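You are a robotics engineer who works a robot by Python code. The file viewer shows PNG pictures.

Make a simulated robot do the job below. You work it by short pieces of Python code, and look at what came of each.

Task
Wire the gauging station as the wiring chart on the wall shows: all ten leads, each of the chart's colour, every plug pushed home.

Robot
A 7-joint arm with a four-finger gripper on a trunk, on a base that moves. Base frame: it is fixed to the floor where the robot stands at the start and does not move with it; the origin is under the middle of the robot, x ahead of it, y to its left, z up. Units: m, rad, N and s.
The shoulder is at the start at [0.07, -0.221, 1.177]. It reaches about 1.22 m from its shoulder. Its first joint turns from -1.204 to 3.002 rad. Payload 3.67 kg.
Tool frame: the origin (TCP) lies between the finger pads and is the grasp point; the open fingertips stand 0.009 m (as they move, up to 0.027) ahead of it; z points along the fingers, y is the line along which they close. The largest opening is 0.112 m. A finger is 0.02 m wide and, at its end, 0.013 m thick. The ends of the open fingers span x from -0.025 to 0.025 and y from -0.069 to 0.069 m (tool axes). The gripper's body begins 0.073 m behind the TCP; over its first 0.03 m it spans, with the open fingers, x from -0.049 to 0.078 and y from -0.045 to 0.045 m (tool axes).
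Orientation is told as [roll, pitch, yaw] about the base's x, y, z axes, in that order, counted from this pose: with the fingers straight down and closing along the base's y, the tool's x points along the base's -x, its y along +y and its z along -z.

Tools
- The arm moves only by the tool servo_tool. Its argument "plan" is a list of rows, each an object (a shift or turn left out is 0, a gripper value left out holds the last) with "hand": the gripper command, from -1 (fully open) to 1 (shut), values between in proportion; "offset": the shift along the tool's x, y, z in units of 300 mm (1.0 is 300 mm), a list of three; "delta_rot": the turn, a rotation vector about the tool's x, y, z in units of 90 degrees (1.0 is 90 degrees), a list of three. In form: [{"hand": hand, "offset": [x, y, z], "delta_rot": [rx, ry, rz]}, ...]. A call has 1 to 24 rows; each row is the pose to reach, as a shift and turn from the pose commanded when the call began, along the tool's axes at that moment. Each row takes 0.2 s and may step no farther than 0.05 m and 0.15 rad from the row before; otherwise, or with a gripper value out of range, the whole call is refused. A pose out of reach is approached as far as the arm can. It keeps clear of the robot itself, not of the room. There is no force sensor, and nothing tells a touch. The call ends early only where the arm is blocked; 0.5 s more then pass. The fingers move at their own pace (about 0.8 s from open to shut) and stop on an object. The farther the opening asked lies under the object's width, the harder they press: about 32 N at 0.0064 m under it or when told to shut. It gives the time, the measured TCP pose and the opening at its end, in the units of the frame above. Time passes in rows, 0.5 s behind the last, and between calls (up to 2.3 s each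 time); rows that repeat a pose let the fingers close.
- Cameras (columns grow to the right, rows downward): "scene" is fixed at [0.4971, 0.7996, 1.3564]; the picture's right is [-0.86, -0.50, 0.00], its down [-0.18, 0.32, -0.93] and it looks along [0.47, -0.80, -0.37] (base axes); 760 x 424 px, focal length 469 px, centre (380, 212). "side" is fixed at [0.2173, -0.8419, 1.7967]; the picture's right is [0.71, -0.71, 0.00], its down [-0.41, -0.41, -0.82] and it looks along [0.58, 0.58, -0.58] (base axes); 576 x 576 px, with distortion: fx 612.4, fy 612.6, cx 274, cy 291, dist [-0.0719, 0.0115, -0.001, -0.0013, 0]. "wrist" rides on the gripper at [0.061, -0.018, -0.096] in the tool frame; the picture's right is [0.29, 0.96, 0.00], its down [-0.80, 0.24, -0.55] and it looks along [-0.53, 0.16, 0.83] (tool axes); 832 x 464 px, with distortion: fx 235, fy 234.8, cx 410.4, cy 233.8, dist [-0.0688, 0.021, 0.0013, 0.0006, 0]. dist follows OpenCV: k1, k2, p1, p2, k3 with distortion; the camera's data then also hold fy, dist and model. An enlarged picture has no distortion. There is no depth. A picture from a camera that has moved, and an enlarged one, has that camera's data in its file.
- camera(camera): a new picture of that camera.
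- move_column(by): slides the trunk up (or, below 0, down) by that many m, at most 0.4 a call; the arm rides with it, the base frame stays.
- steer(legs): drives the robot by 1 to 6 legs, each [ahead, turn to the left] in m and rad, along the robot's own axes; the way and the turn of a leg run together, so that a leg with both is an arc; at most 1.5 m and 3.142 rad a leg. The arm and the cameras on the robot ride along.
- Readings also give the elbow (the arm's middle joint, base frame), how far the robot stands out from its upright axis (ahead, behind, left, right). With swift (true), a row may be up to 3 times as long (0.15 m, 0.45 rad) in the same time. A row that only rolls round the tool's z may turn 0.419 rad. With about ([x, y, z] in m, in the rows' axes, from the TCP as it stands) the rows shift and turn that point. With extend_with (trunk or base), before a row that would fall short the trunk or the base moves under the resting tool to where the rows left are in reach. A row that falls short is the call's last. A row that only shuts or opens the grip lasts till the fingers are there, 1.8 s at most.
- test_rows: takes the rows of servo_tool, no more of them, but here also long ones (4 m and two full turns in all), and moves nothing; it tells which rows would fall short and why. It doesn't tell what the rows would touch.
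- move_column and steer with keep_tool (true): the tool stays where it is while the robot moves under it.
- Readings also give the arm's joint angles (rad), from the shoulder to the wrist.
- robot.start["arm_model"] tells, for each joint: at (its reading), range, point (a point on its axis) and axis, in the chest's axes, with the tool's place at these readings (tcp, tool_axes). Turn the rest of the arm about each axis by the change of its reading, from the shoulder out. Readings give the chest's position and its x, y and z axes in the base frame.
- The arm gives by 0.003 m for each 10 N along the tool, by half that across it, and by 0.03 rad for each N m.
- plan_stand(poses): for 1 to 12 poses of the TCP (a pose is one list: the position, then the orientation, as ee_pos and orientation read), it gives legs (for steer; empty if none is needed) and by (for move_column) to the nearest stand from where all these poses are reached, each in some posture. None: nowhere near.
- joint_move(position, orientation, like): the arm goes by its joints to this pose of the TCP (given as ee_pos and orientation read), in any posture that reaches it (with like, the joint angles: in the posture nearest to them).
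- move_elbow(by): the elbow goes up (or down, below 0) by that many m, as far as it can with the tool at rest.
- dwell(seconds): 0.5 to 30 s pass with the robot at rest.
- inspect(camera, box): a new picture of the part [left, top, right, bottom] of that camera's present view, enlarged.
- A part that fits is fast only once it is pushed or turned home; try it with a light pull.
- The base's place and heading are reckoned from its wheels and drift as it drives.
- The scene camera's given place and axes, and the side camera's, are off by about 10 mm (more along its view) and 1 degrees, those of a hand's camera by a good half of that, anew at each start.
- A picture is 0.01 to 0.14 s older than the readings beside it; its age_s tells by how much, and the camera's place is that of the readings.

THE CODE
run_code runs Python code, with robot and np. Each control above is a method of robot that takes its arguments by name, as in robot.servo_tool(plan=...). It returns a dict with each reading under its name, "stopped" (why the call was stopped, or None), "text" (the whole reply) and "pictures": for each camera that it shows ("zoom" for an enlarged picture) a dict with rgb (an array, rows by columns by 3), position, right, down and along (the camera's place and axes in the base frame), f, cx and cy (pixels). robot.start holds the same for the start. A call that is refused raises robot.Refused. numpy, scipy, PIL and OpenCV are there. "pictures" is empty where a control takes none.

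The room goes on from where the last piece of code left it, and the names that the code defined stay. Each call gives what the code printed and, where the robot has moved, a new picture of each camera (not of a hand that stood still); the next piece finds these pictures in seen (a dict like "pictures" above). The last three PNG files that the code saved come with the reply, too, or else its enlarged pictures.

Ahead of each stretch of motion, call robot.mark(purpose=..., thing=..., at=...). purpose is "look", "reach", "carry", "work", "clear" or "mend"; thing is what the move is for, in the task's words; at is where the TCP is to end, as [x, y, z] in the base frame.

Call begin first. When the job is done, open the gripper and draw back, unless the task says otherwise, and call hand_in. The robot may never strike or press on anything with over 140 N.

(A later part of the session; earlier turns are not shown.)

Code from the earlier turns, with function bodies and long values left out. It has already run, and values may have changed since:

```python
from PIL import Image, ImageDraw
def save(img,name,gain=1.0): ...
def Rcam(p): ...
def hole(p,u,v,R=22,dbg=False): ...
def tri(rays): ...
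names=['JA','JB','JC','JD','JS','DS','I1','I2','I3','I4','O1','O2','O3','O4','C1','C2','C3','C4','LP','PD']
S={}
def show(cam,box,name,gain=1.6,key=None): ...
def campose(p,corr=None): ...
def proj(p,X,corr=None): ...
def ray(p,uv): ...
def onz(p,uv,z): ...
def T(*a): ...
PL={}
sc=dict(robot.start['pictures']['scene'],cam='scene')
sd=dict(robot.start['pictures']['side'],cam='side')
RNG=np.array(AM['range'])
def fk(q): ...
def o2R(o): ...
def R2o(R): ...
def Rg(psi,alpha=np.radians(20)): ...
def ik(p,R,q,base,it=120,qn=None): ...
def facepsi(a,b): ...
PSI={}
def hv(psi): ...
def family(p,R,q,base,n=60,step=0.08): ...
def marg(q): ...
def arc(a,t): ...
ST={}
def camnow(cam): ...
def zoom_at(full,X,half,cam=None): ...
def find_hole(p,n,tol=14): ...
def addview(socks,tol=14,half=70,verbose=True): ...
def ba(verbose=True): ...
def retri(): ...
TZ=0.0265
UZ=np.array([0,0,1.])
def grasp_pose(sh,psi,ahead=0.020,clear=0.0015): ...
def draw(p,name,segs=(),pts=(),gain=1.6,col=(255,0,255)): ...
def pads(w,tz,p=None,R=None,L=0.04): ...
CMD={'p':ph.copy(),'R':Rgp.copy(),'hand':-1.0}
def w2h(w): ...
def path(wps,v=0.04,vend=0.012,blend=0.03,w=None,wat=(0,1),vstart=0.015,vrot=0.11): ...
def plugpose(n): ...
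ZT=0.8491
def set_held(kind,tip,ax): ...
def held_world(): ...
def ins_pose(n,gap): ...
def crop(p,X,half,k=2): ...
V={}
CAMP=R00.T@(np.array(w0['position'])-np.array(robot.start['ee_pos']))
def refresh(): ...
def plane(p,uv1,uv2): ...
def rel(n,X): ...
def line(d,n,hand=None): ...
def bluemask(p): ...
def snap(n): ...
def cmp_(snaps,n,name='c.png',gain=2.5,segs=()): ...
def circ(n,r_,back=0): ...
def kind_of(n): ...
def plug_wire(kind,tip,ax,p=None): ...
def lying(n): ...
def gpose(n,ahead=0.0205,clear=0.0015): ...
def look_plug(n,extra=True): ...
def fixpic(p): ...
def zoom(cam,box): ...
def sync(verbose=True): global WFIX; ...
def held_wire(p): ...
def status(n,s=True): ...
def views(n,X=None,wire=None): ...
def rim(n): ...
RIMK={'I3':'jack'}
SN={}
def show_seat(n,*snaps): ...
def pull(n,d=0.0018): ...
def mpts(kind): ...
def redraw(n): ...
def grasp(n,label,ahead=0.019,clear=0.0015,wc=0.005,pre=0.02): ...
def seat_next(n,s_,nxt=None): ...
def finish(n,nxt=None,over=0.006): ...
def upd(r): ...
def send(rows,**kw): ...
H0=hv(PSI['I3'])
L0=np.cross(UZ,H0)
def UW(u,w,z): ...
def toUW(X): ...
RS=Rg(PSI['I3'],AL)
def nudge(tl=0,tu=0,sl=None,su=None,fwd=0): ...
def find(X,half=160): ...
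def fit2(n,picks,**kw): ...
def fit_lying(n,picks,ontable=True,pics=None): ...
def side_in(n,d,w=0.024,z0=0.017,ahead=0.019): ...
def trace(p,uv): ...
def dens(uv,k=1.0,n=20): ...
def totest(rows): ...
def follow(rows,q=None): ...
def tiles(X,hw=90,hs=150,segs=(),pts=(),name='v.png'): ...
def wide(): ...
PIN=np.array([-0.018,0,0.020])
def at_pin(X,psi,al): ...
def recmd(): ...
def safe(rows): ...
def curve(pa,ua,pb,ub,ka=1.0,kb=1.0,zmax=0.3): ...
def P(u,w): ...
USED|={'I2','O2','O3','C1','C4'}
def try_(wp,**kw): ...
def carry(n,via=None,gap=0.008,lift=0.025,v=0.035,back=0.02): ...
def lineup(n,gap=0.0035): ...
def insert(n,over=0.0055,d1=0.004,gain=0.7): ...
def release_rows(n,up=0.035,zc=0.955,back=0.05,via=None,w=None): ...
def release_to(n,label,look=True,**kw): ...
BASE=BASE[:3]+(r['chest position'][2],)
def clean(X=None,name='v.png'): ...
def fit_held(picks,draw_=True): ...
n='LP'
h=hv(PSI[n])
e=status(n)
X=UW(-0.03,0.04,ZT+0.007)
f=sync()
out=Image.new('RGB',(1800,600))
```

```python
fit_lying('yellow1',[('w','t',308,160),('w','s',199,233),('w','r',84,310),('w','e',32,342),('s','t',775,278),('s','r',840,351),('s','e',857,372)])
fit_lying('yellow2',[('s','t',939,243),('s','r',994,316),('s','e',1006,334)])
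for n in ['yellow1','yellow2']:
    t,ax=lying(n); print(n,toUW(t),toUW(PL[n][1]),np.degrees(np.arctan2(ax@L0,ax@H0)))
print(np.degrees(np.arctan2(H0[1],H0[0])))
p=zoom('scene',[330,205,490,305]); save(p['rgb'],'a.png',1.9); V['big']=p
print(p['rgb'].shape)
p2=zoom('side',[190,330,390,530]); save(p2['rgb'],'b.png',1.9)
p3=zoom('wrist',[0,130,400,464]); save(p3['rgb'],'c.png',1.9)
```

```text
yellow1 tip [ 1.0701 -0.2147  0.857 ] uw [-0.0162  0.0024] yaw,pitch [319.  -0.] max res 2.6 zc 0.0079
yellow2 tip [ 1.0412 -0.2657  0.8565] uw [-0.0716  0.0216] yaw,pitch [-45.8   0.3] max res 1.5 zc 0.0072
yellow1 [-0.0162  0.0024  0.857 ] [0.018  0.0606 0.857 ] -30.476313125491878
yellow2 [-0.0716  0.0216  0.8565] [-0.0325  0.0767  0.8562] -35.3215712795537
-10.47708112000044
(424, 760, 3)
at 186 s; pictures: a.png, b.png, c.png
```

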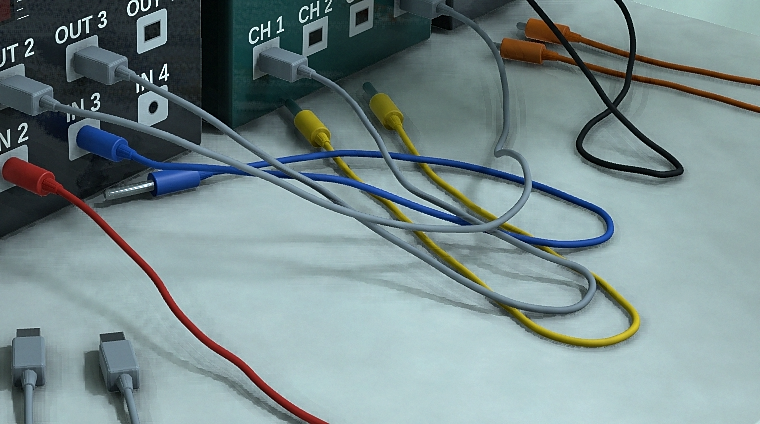

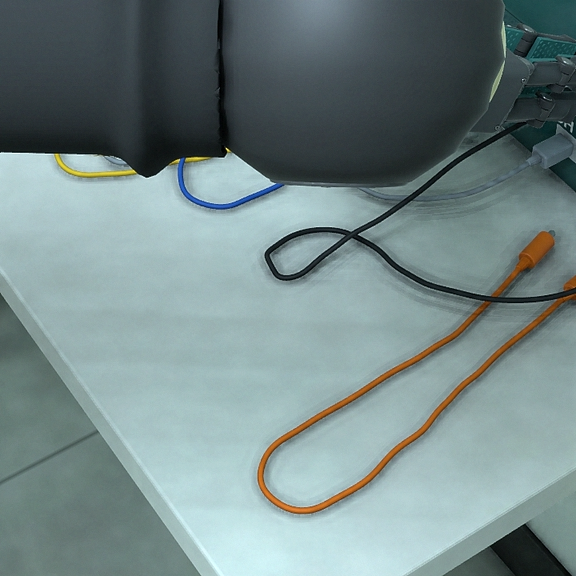

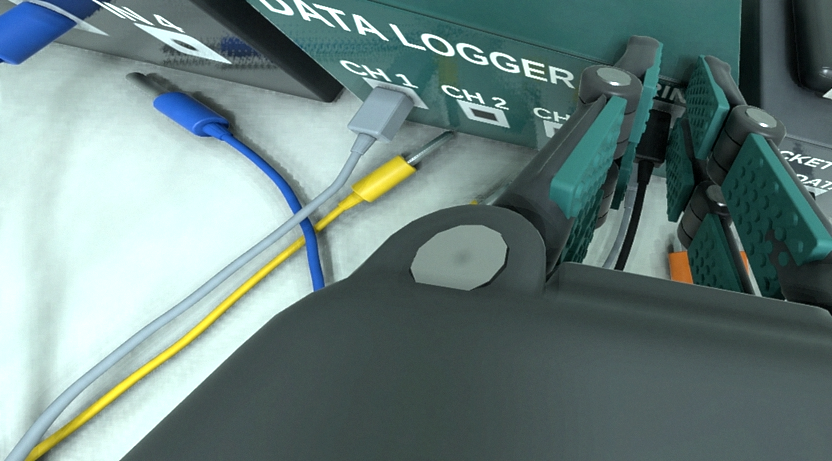

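```python
X=UW(0.12,0.05,ZT+0.007)
f=sync()
V['s']=crop(zoom_at(sc,X,64),X,200,1.5); V['d']=crop(zoom_at(sd,X,48),X,200,1.5); V['w']=crop(zoom_at(f,X,110),X,225,600/450)
out=Image.new('RGB',(1800,600))
for i,k in enumerate('wsd'): out.paste(draw(V[k],None,gain=2),(600*i,0))
out.save('v.png')
print({n:toUW(S[n]).round(3) for n in names})
```

```text
pnp ['C2', 'I4'] [ 0.2  1.1  1.6  0.5 -0.2 -0.3] res 0.4 true-cmd [1.7 0.9 1.2]
{'JA': array([0.57 , 0.026, 0.892]), 'JB': array([0.522, 0.027, 0.892]), 'JC': array([0.474, 0.028, 0.892]), 'JD': array([0.426, 0.029, 0.892]), 'JS': array([0.426, 0.029, 0.94 ]), 'DS': array([ 0.329, -0.   ,  0.94 ]), 'I1': array([ 0.272, -0.   ,  0.892]), 'I2': array([ 0.216, -0.   ,  0.892]), 'I3': array([0.16 , 0.   , 0.892]), 'I4': array([ 0.104, -0.   ,  0.892]), 'O1': array([ 0.272, -0.   ,  0.94 ]), 'O2': array([ 0.216, -0.   ,  0.94 ]), 'O3': array([ 0.16, -0.  ,  0.94]), 'O4': array([ 0.104, -0.   ,  0.94 ]), 'C1': array([ 0.003, -0.   ,  0.892]), 'C2': array([-0.045, -0.   ,  0.892]), 'C3': array([-0.093, -0.   ,  0.892]), 'C4': array([-0.141, -0.   ,  0.892]), 'LP': array([-0.141, -0.   ,  0.94 ]), 'PD': array([-0.258,  0.002,  0.892])}
at 186 s; pictures: v.png
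```

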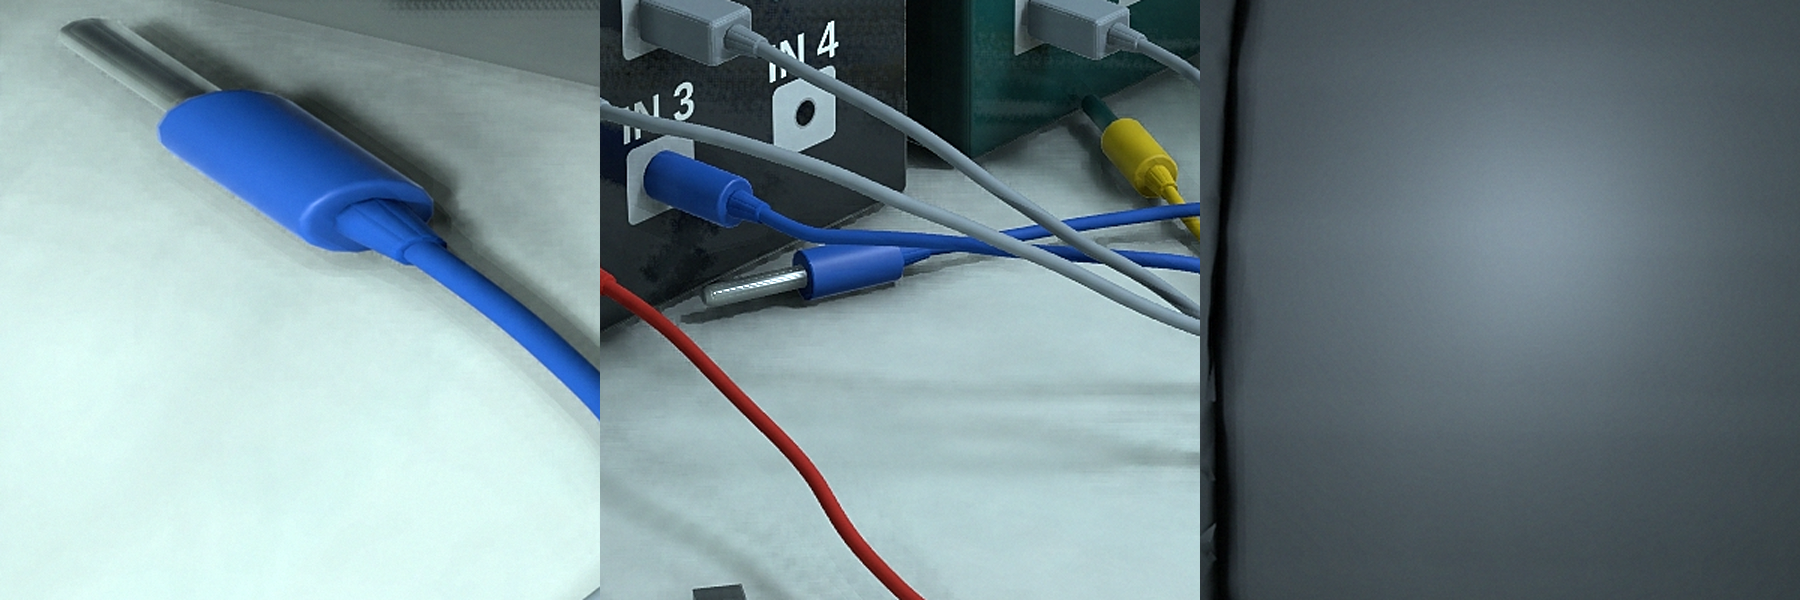

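```python
fit_lying('blue2',[('w','t',75,28),('w','r',368,215),('w','e',428,252),('s','t',705,296),('s','s',803,275),('s','e',925,254)])
for n in ['blue2']:
    t,ax=lying(n); print(n,toUW(t),toUW(PL[n][1]),np.degrees(np.arctan2(ax@L0,ax@H0)))
print(BASE, RNG)
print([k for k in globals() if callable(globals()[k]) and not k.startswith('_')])
```

```text
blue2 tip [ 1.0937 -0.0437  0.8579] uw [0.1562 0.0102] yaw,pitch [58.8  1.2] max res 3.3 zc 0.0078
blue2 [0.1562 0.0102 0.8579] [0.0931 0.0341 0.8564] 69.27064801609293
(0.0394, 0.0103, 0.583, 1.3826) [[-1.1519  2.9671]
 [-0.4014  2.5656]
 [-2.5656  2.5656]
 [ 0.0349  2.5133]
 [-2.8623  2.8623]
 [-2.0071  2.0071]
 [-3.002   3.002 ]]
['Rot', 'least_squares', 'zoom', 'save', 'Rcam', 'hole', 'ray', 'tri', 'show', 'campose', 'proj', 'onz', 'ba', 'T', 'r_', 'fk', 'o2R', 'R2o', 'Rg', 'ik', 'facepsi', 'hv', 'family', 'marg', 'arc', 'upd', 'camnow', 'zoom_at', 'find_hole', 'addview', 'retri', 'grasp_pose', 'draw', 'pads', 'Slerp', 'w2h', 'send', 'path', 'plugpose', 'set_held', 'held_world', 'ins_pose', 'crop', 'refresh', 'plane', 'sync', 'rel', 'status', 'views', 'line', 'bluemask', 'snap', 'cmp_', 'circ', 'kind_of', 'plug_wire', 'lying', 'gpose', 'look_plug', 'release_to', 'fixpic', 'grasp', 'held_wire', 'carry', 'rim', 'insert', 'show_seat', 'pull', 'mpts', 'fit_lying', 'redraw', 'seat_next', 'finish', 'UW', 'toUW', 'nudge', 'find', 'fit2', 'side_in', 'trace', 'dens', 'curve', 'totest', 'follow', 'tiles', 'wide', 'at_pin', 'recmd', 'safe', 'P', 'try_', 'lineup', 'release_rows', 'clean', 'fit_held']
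at 186 s; pictures: none, as the robot has not moved
```

```python
print(PIN,TZ,RS, CAMP)
big=V['big']
def uw(p,pts,z=ZT+0.002): return np.array([toUW(onz(p,a,z))[:2] for a in pts]).round(3).tolist()
print('blue near (scene)',uw(big,[(215,177),(250,168),(300,158),(350,153),(400,155),(450,163),(500,175),(550,190),(600,210),(611,230),(590,243),(540,241),(480,226),(420,205),(350,182),(300,174),(250,172)]))
print('blue near (wrist)',uw(p3,[(230,135),(255,155),(285,187),(303,220),(315,260),(320,290)]))
print('yellow',uw(big,[(335,160),(380,200),(420,237),(470,275),(520,315),(560,338),(600,342),(635,325),(620,295),(570,260),(500,222),(440,180),(405,135)]))
print('greyR',uw(big,[(420,197),(480,222),(540,250),(590,280),(580,303),(530,306),(480,288),(430,258)],ZT+0.005))
```

```text
[-0.018  0.     0.02 ] 0.0265 [[ 0.3363 -0.1818  0.924 ]
 [-0.0622 -0.9833 -0.1709]
 [ 0.9397 -0.     -0.342 ]] [ 0.0611 -0.0193 -0.0958]
blue near (scene) [[0.087, 0.032], [0.064, 0.04], [0.033, 0.053], [0.008, 0.071], [-0.01, 0.095], [-0.021, 0.124], [-0.027, 0.156], [-0.03, 0.189], [-0.027, 0.225], [-0.01, 0.242], [0.011, 0.242], [0.028, 0.22], [0.035, 0.185], [0.036, 0.144], [0.039, 0.096], [0.05, 0.067], [0.068, 0.043]]
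blue near (wrist) [[0.098, 0.032], [0.079, 0.04], [0.055, 0.055], [0.036, 0.071], [0.019, 0.09], [0.009, 0.103]]
yellow [[0.021, 0.07], [0.046, 0.123], [0.068, 0.168], [0.085, 0.214], [0.103, 0.258], [0.109, 0.286], [0.099, 0.303], [0.073, 0.307], [0.051, 0.285], [0.036, 0.244], [0.023, 0.191], [0.002, 0.134], [-0.035, 0.08]]
greyR [[0.033, 0.142], [0.036, 0.185], [0.042, 0.229], [0.052, 0.267], [0.077, 0.277], [0.097, 0.259], [0.098, 0.229], [0.089, 0.19]]
at 186 s; pictures: none, as the robot has not moved
```

```python
P0=np.arctan2(H0[1],H0[0])
def hd(deg): return P0+np.radians(deg)
hh=hv(PSI['LP']); R1=CMD['R']
p1=CMD['p']-0.035*hh+0.018*UZ; p2=CMD['p']-0.07*hh+0.05*UZ
ph,Rh=at_pin(UW(0.045,0.085,ZT+0.13),hd(30),np.radians(45))
pa,Ra=at_pin(UW(0.055,0.052,ZT+0.002),hd(30),np.radians(45))
h0=CMD['hand']; CMD['hand']=w2h(0.029)
rows=try_([(p1,R1),(p2,R1),(ph,Rh),(pa,Ra)],v=0.04,blend=0.025); CMD['hand']=h0
for dz in (0,-0.1,-0.2):
    B=BASE[:3]+(BASE[3]+dz,); fam=family(pa,Ra,ST['joint angles'],B); m=[marg(q) for q,_ in fam]; i=int(np.argmax(m)); print(dz,len(fam),max(m),fam[i][0].round(2),fam[i][1].round(2))
```

```text
15 (array([1.84, 1.13, 0.39, 1.59, 0.02, 0.38, 2.14]), array([0.22, 0.  , 1.41]), np.float64(0.0)) every row is in reach
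0 53 0.9238475539596178 [1.81 1.16 0.47 1.59 0.08 0.38 2.03] [ 0.66 -0.41  1.4 ]
-0.1 61 0.8047046105772595 [2.16 1.21 0.26 1.71 0.4  0.39 1.7 ] [ 0.64 -0.44  1.36]
-0.2 70 0.725652445266249 [2.23 1.43 0.54 1.79 0.86 0.6  1.03] [ 0.58 -0.51  1.21]
at 186 s; pictures: scene, wrist, side
```

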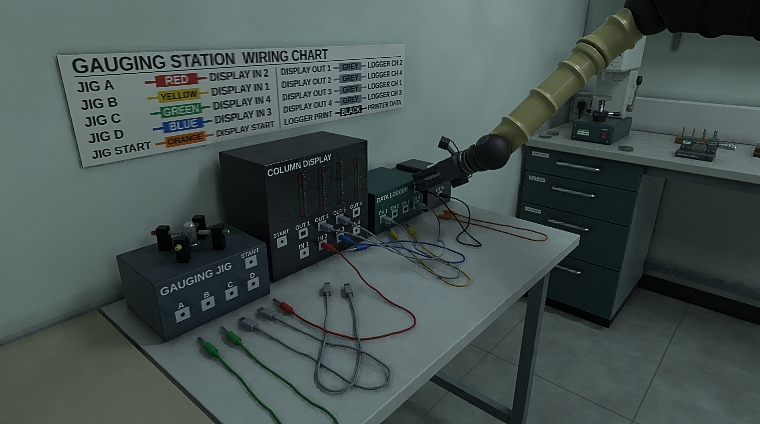

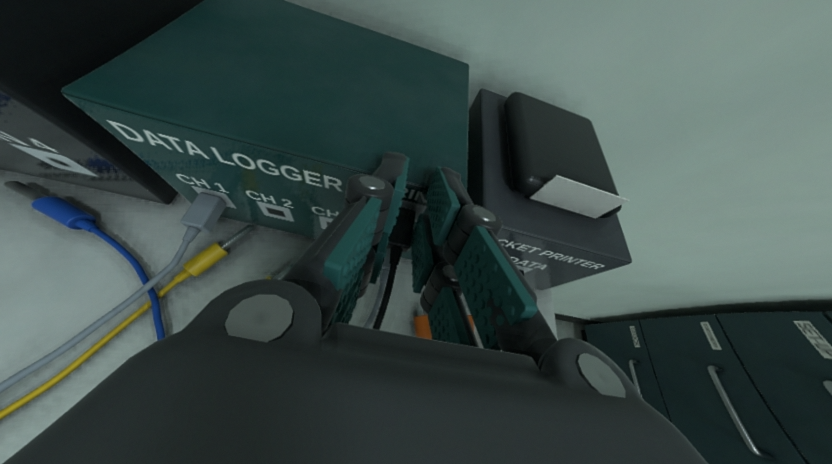

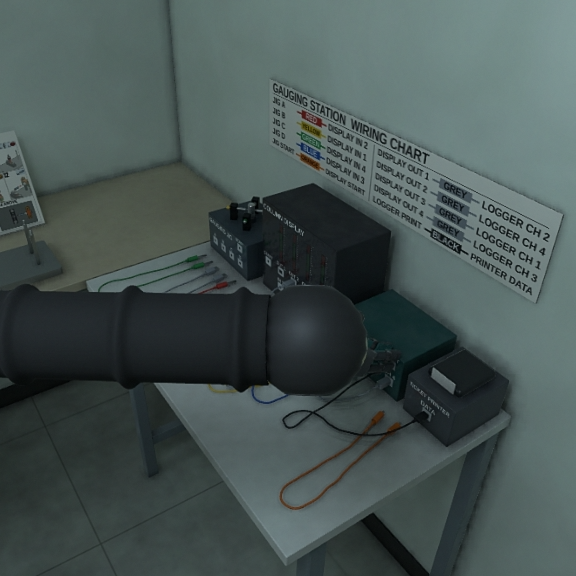

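```python
ph,Rh=at_pin(UW(0.02,0.23,ZT+0.15),hd(15),np.radians(45))
first=[(CMD['p'],R1,w2h(0.029))]; h0=CMD['hand']; CMD['hand']=w2h(0.029)
rows=path([(p1,R1),(p2,R1),(ph,Rh)],v=0.04,blend=0.025); CMD['hand']=h0
safe(rows)
robot.mark(purpose='clear',thing='black lead',at=p1.tolist()); send(first+rows[:2])
robot.mark(purpose='reach',thing='blue lead',at=pa.tolist()); send(rows[2:])
f=sync()
V['W']=zoom('wrist',[210,70,610,293]); save(V['W']['rgb'],'b.png',1.7)
V['S']=zoom('scene',[310,200,490,300]); save(V['S']['rgb'],'a.png',1.9)
V['D']=zoom('side',[180,270,400,490]); save(V['D']['rgb'],'c.png',1.9)
```

```text
t 187.8 w 0.029 err [-0.2 -0.9  0.5] [1. 1. 3.] q [ 2.7  1.3 -0.3  1.9  0.   0.9  2.2] elz 1.4624
t 190.4 w 0.029 err [ 1.  -0.3 -0.9] [ 1.  0. -1.] q [ 2.6  1.  -0.2  2.2  0.2  0.8  2.3] elz 1.5824
  pnp ['O4', 'C2', 'I4', 'C3'] [-0.1  0.2  1.4 -0.1 -0.2  0. ] res 0.7 true-cmd [-0.3 -0.2 -0. ]
at 190 s; pictures: scene, wrist, side, b.png, a.png, c.png
```

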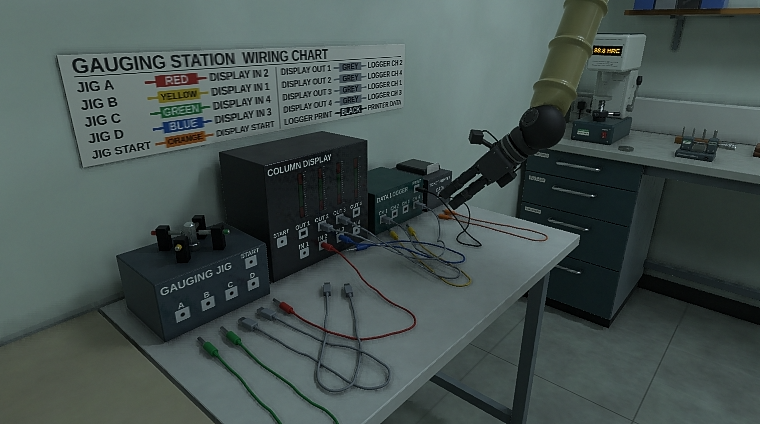

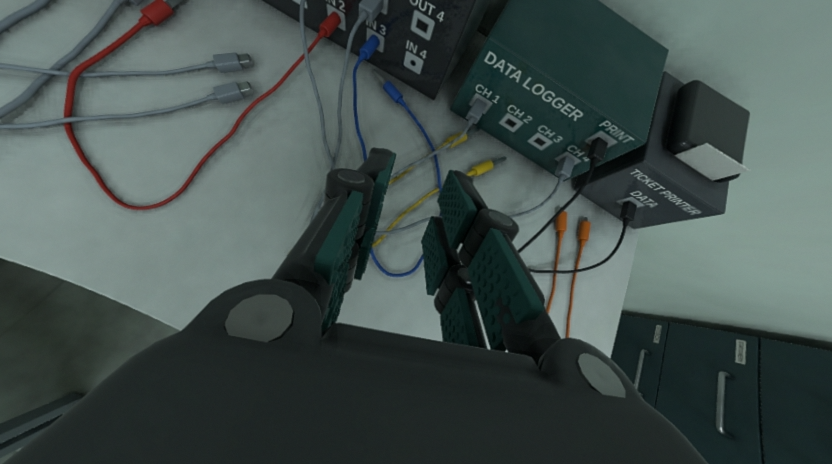

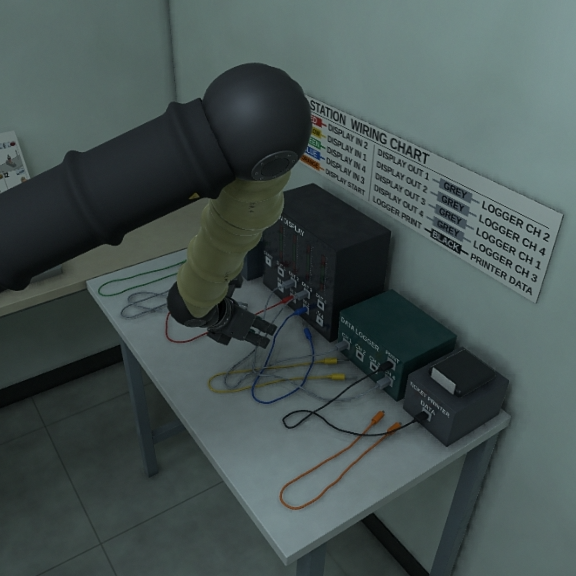

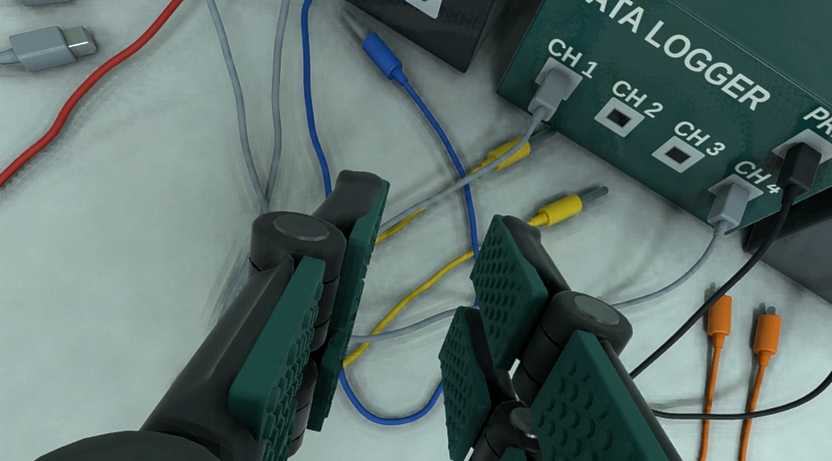

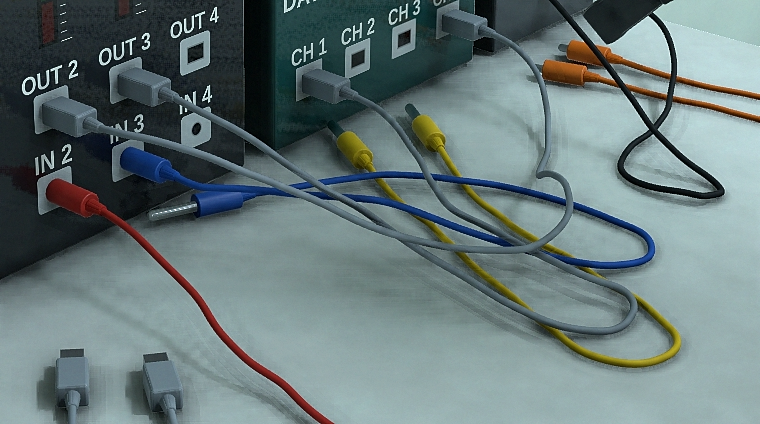

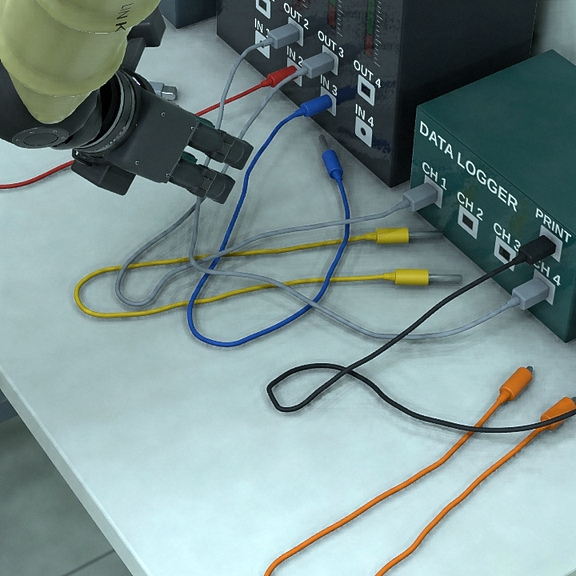

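```python
Sx,Dx=V['S'],V['D']
CV={}
CV['M']=curve(Sx,[(100,127),(150,138),(200,153),(250,173),(300,196),(350,217),(400,236),(450,247),(500,251),(535,246),(560,229),(570,207),(566,186),(555,175),(542,174),(545,160),(549,130),(546,95),(536,68),(515,46),(492,32)],
 Dx,[(266,42),(248,50),(236,72),(226,100),(216,135),(205,175),(197,215),(193,245),(194,262),(210,273),(240,276),(275,285),(305,302),(335,321),(365,335),(400,338),(440,335),(475,323),(510,304)])
CV['R']=curve(Sx,[(178,99),(215,118),(260,146),(310,180),(360,213),(400,238),(450,268),(500,296),(545,319),(590,331),(620,326),(634,307),(622,289),(580,272),(530,253),(490,232),(455,213),(435,190),(420,158),(400,128),(375,108),(356,96)],
 Dx,[(296,75),(275,92),(255,120),(235,148),(195,200),(165,230),(135,257),(120,278),(119,293),(132,304),(150,301),(162,280),(190,263),(220,250),(245,237),(290,226),(340,222),(375,217),(402,207)])
CV['B']=curve(Sx,[(182,178),(205,188),(260,190),(320,194),(380,200),(420,213),(470,232),(520,245),(560,258),(600,265),(635,263),(651,249),(640,234),(600,220),(550,199),(500,187),(450,178),(400,175),(350,179),(300,187),(258,195)],
 Dx,[(296,114),(277,126),(255,157),(246,180),(238,210),(225,240),(208,268),(195,295),(190,318),(198,337),(222,345),(255,336),(290,318),(320,298),(338,265),(346,235),(346,205),(340,184)])
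CV['Y']=curve(Sx,[(376,175),(410,213),(450,250),(500,285),(540,320),(580,350),(620,363),(655,360),(677,345),(672,325),(640,300),(600,275),(550,248),(510,225),(475,195),(445,155)],
 Dx,[(365,237),(320,241),(270,248),(220,254),(170,261),(125,267),(95,274),(78,290),(82,308),(105,315),(150,311),(195,301),(245,289),(295,283),(345,279),(385,277)])
import matplotlib
for k,c in CV.items(): print(k,c[::9].round(0).astype(int).tolist())
```

```text
Traceback (most recent call last):
  File "code103", line 11, in <module>
    import matplotlib
ModuleNotFoundError: No module named 'matplotlib'
at 190 s; pictures: none, as the robot has not moved
```

```python
for k,c in CV.items(): print(k,c[::10].round(0).astype(int).tolist())
def topmap(CV,name='m.png',extra=()):
    im=Image.new('RGB',(1500,700),'white'); d=ImageDraw.Draw(im); k=1.5
    xy=lambda u,w:((650-u)*k,(w+30)*k)
    for u in range(-300,651,50): d.line([xy(u,0),xy(u,400)],fill=(225,225,225)); d.text(xy(u,405),str(u),fill='black')
    for w in range(0,401,50): d.line([xy(650,w),xy(-330,w)],fill=(225,225,225)); d.text(xy(648,w),str(w),fill='black')
    for n in names:
        q=toUW(S[n])*1000; d.text(xy(q[0]+4,q[1]-10-(10 if S[n][2]>0.92 else 0)),n,fill='black')
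    col={'M':'grey','R':'brown','B':'blue','Y':'orange'}
    for n,c in CV.items():
        d.line([xy(*a[:2]) for a in c],fill=col.get(n,'red'),width=3)
        for a in c[::12]: d.text(xy(a[0]-2,a[1]),str(int(a[2])),fill=col.get(n,'red'))
    for n,(t,e) in PL.items():
        if n in DONE: continue
        d.line([xy(*(toUW(t)[:2]*1000)),xy(*(toUW(e)[:2]*1000))],fill='green',width=8); d.text(xy(*(toUW(t)[:2]*1000-[0,8])),n,fill='black')
    im.save(name)
DONE={'blue1','red2','greyR1','greyR2','greyM1','greyM2','black1','black2'}
topmap(CV)
```

```text
M [[215, 35, 91, 2], [202, 72, 88, 0], [175, 107, 72, 0], [146, 140, 50, 2], [115, 172, 32, 1], [79, 201, 22, 1], [48, 212, 24, 1], [22, 205, 34, 1], [-5, 179, 31, 0], [-38, 150, 11, 0], [-76, 125, 0, 1], [-111, 102, 17, 1], [-134, 71, 34, 1], [-141, 36, 43, 0]]
R [[159, 39, 90, 0], [149, 79, 77, 0], [135, 123, 55, 5], [122, 165, 34, 1], [112, 214, 17, 3], [100, 255, 7, 1], [76, 275, 3, 1], [54, 265, 8, 1], [62, 234, 17, 2], [62, 185, 20, 2], [56, 147, 26, 1], [31, 106, 35, 0], [7, 60, 39, 1]]
B [[158, 39, 43, 3], [150, 70, 43, 1], [119, 115, 41, 2], [88, 149, 31, 2], [63, 185, 19, 2], [42, 220, 8, 2], [16, 243, 5, 1], [-10, 241, 3, 1], [-25, 207, 2, 2], [-22, 154, 4, 0], [-2, 107, 7, 1], [33, 71, 9, 1], [75, 43, 7, 1]]
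Y [[17, 63, 5, 7], [50, 122, 4, 1], [79, 191, 4, 2], [105, 254, 4, 2], [107, 295, 2, 0], [83, 309, 5, 1], [59, 293, 5, 1], [41, 245, 5, 2], [24, 183, 4, 0], [-6, 118, 3, 2]]
at 190 s; pictures: m.png
```

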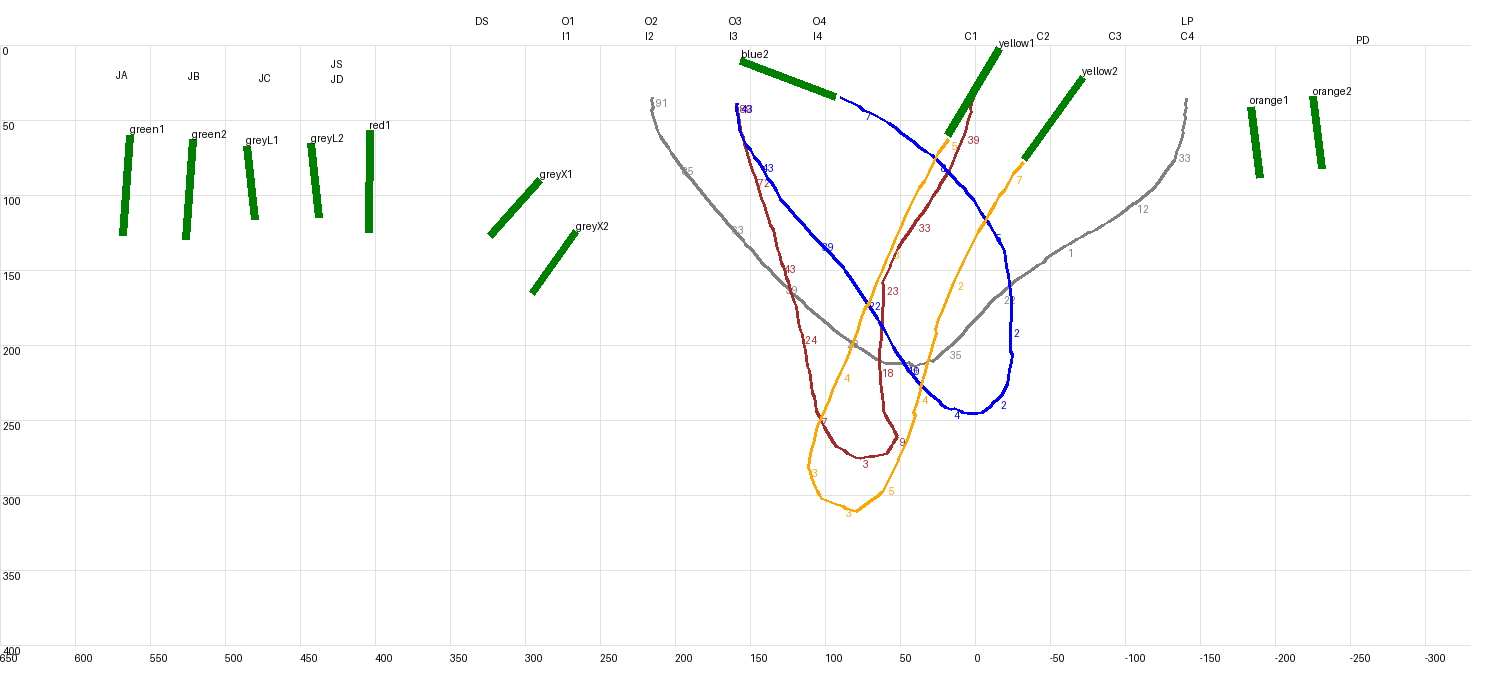

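```python
A50=np.radians(50)
XB=UW(0.050,0.059,ZT+0.0115)
pa,Ra=at_pin(XB,hd(35),A50)
ph,_=at_pin(UW(0.047,0.075,ZT+0.10),hd(35),A50)
robot.mark(purpose='reach',thing='blue lead',at=pa.tolist())
send(safe(path([(ph,Ra),(pa+0.035*UZ,Ra)],v=0.04,vend=0.008,blend=0.025,w=0.018)))
cv=[UW(a[0]/1000,a[1]/1000,ZT+a[2]/1000) for a in CV['B'][-25:]]
tiles(XB,hw=90,hs=120,segs=pads(0.018,TZ,pa,Ra,0.02)+[cv])
```

```text
t 193.6 w 0.0179 err [ 2.2 -1.1  0.4] [-0.  1.  1.] q [2.1 1.  0.1 1.6 0.1 0.2 2.2] elz 1.482
  pnp ['O4', 'C2', 'C3'] [-1.3  0.7  0.4 -0.1  0.1 -0.1] res 0.9 true-cmd [ 1.  -0.7  0.7]
at 194 s; pictures: scene, wrist, side, v.png
```

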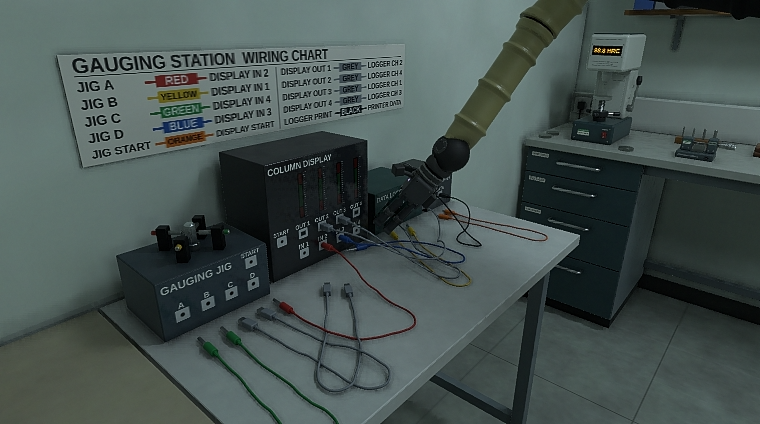

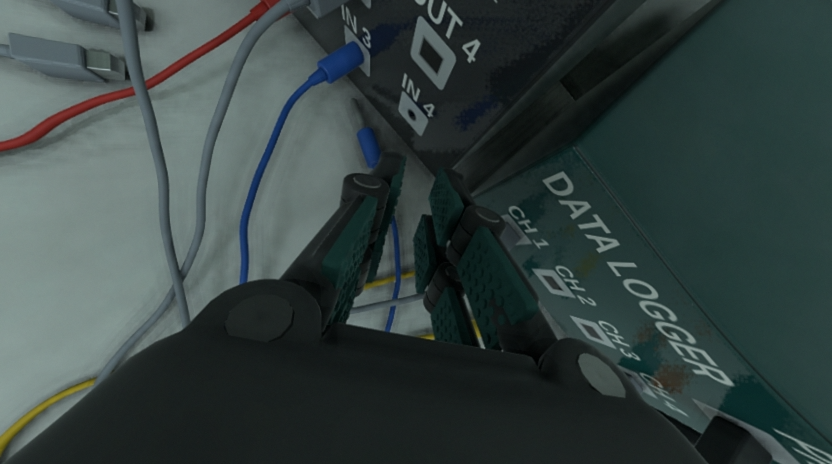

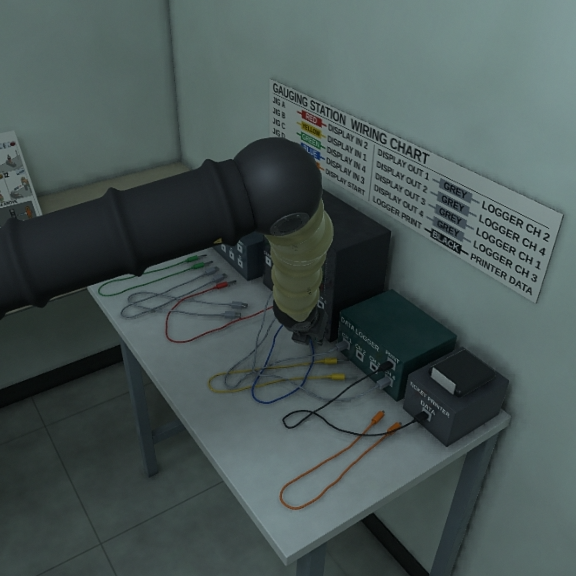

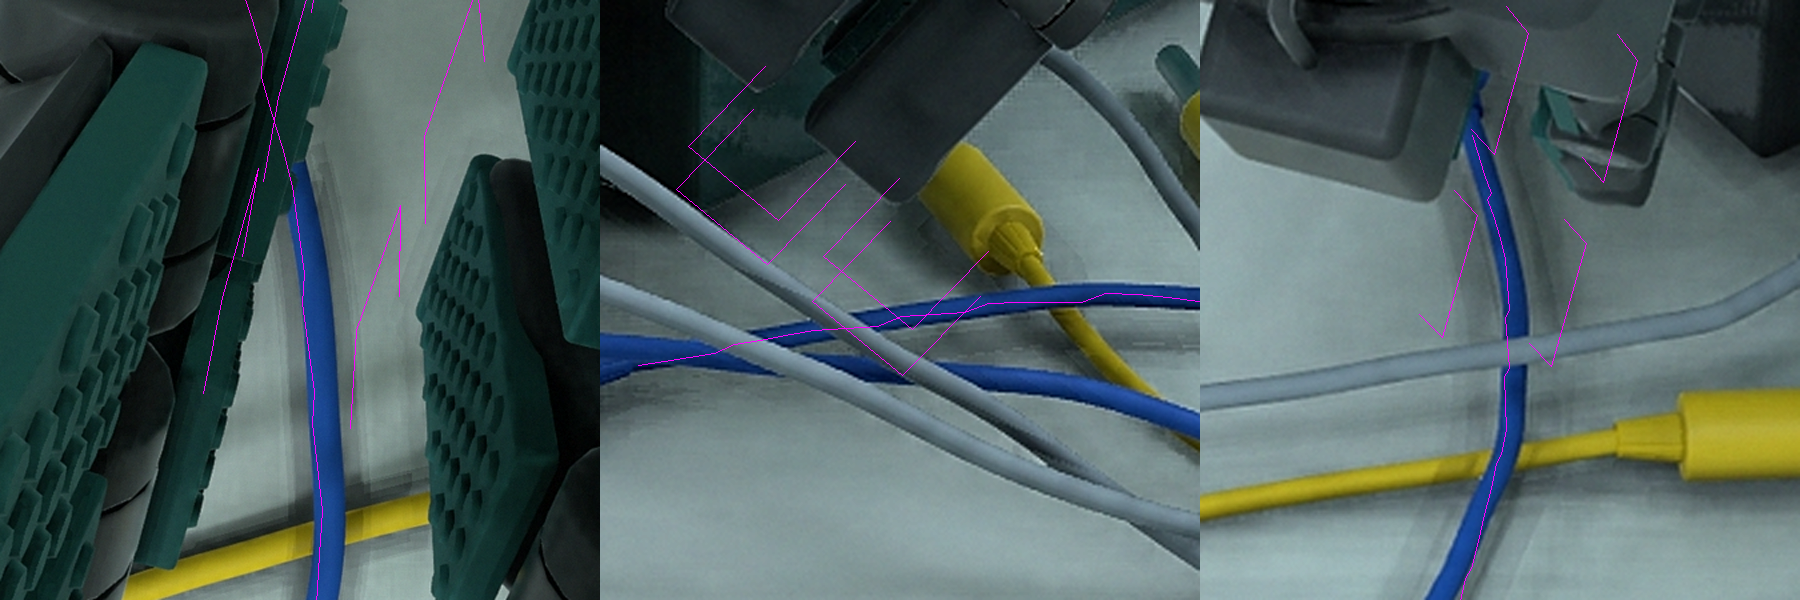

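```python
rows=path([(pa,Ra)],v=0.015,vstart=0.01,vend=0.005)
send(rows+[(pa,Ra,1.0)])
tiles(XB,hw=90,hs=120)
```

```text
t 195.3 w 0.0028 err [ 1.2 -0.2  0.7] [1. 2. 2.] q [2.  1.1 0.2 1.6 0.  0.2 2.1] elz 1.4488
  pnp ['I4', 'C3'] [ 0.3  0.6  1.9 -0.1 -0.1  0.2] res 0.1 true-cmd [-0.3 -0.3  1.4]
at 195 s; pictures: scene, wrist, side, v.png
```

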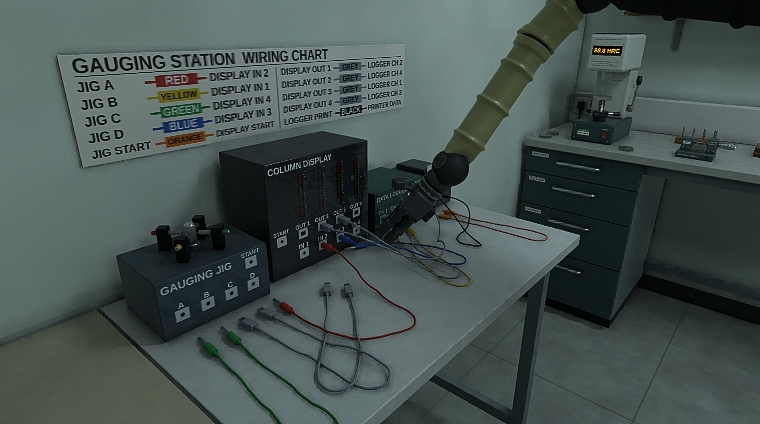

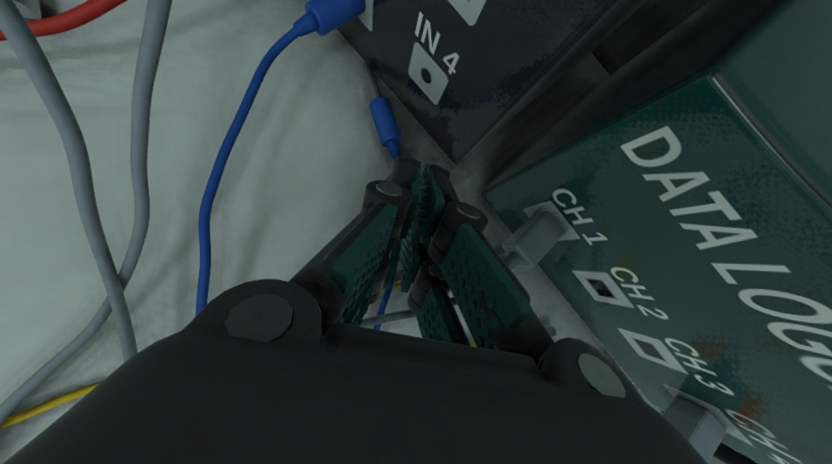

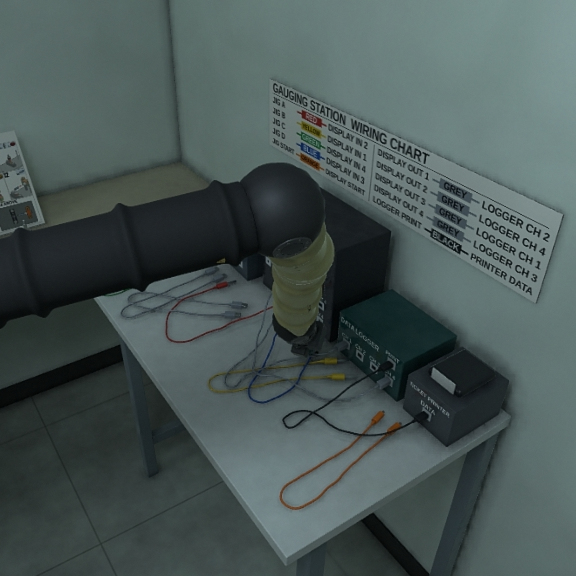

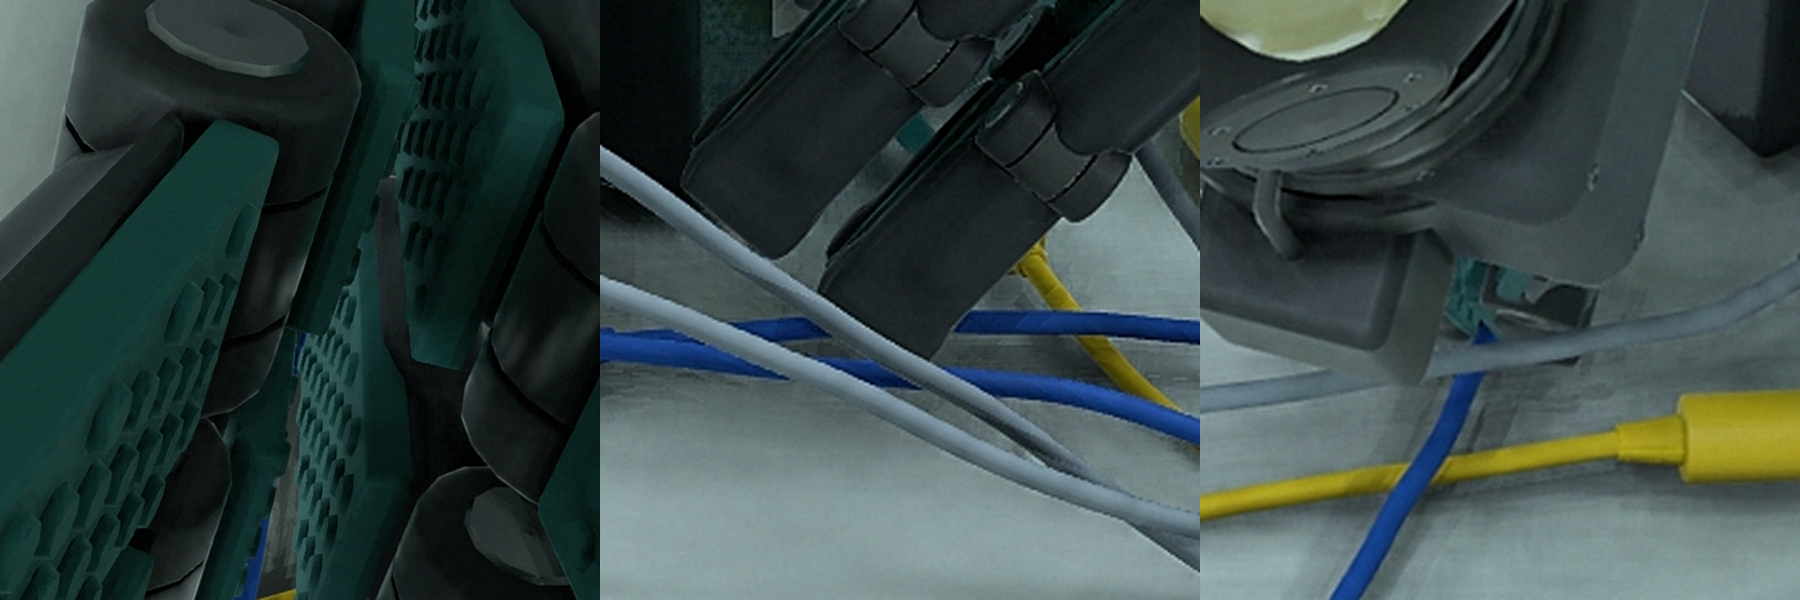

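```python
wp=[at_pin(UW(0.056,0.072,ZT+0.04),hd(33),A50),at_pin(UW(0.068,0.09,ZT+0.13),hd(25),A50),at_pin(UW(0.10,0.15,ZT+0.175),hd(12),np.radians(45))]
robot.mark(purpose='carry',thing='blue lead',at=wp[-1][0].tolist())
send(safe(path(wp,v=0.025,vend=0.01,blend=0.02)))
def both(sb=[290,170,500,300],db=[150,240,400,490]):
    V['S']=zoom('scene',sb); save(V['S']['rgb'],'a.png',1.9)
    V['D']=zoom('side',db); save(V['D']['rgb'],'b.png',1.9)
both()
```

```text
t 198.1 w 0.0028 err [ 0.1 -0.6  1.1] [ 3. -1.  1.] q [ 2.4  0.8 -0.1  2.   0.5  0.7  2.4] elz 1.6145
at 199 s; pictures: scene, wrist, side, a.png, b.png
```

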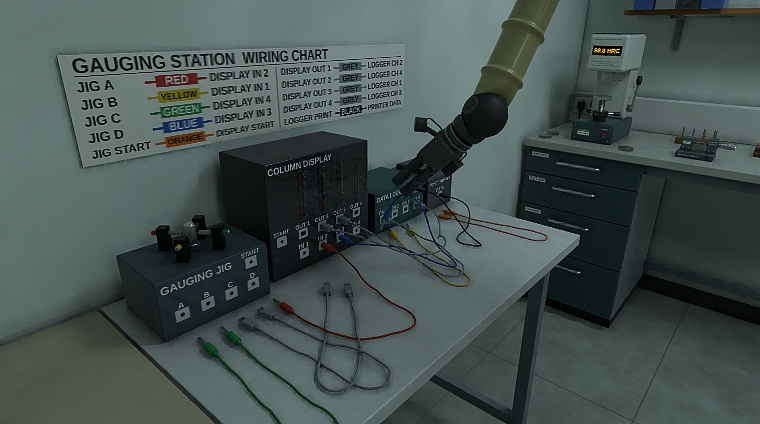

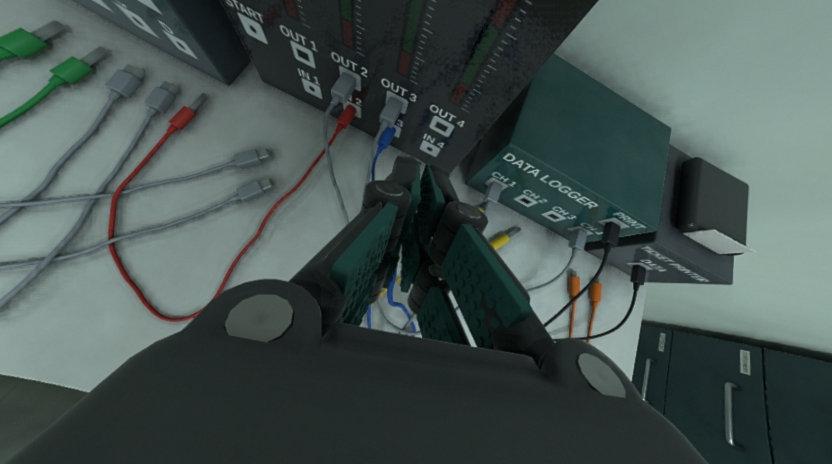

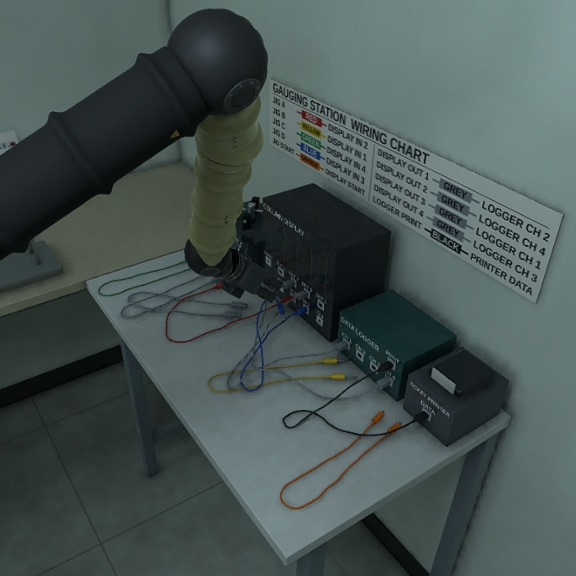

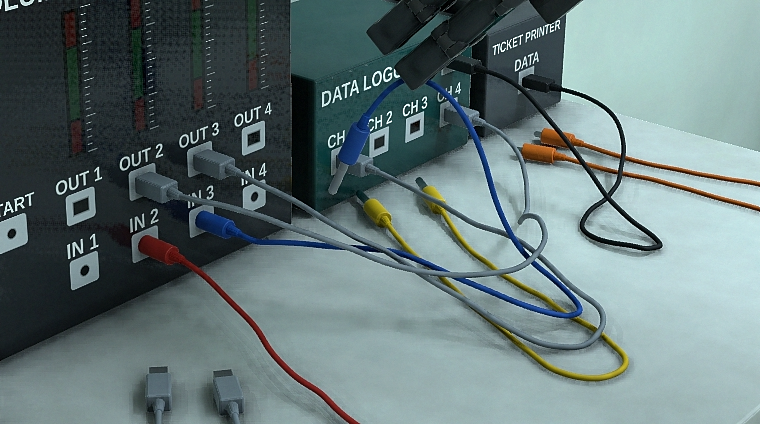

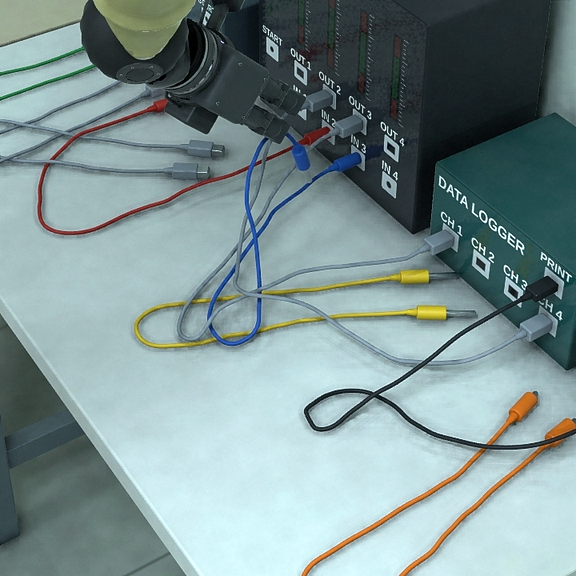

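```python
wp=[at_pin(UW(0.125,0.115,ZT+0.33),hd(5),np.radians(40))]
robot.mark(purpose='carry',thing='blue lead',at=wp[-1][0].tolist())
send(safe(path(wp,v=0.025,vend=0.01,blend=0.02)))
both([280,130,530,300])
```

```text
t 201.1 w 0.0028 err [ 1.1 -0.4  0.6] [-1. -1.  4.] q [ 2.6  0.6 -0.1  2.   0.8  0.7  2.3] elz 1.726
at 202 s; pictures: scene, wrist, side, a.png, b.png
```

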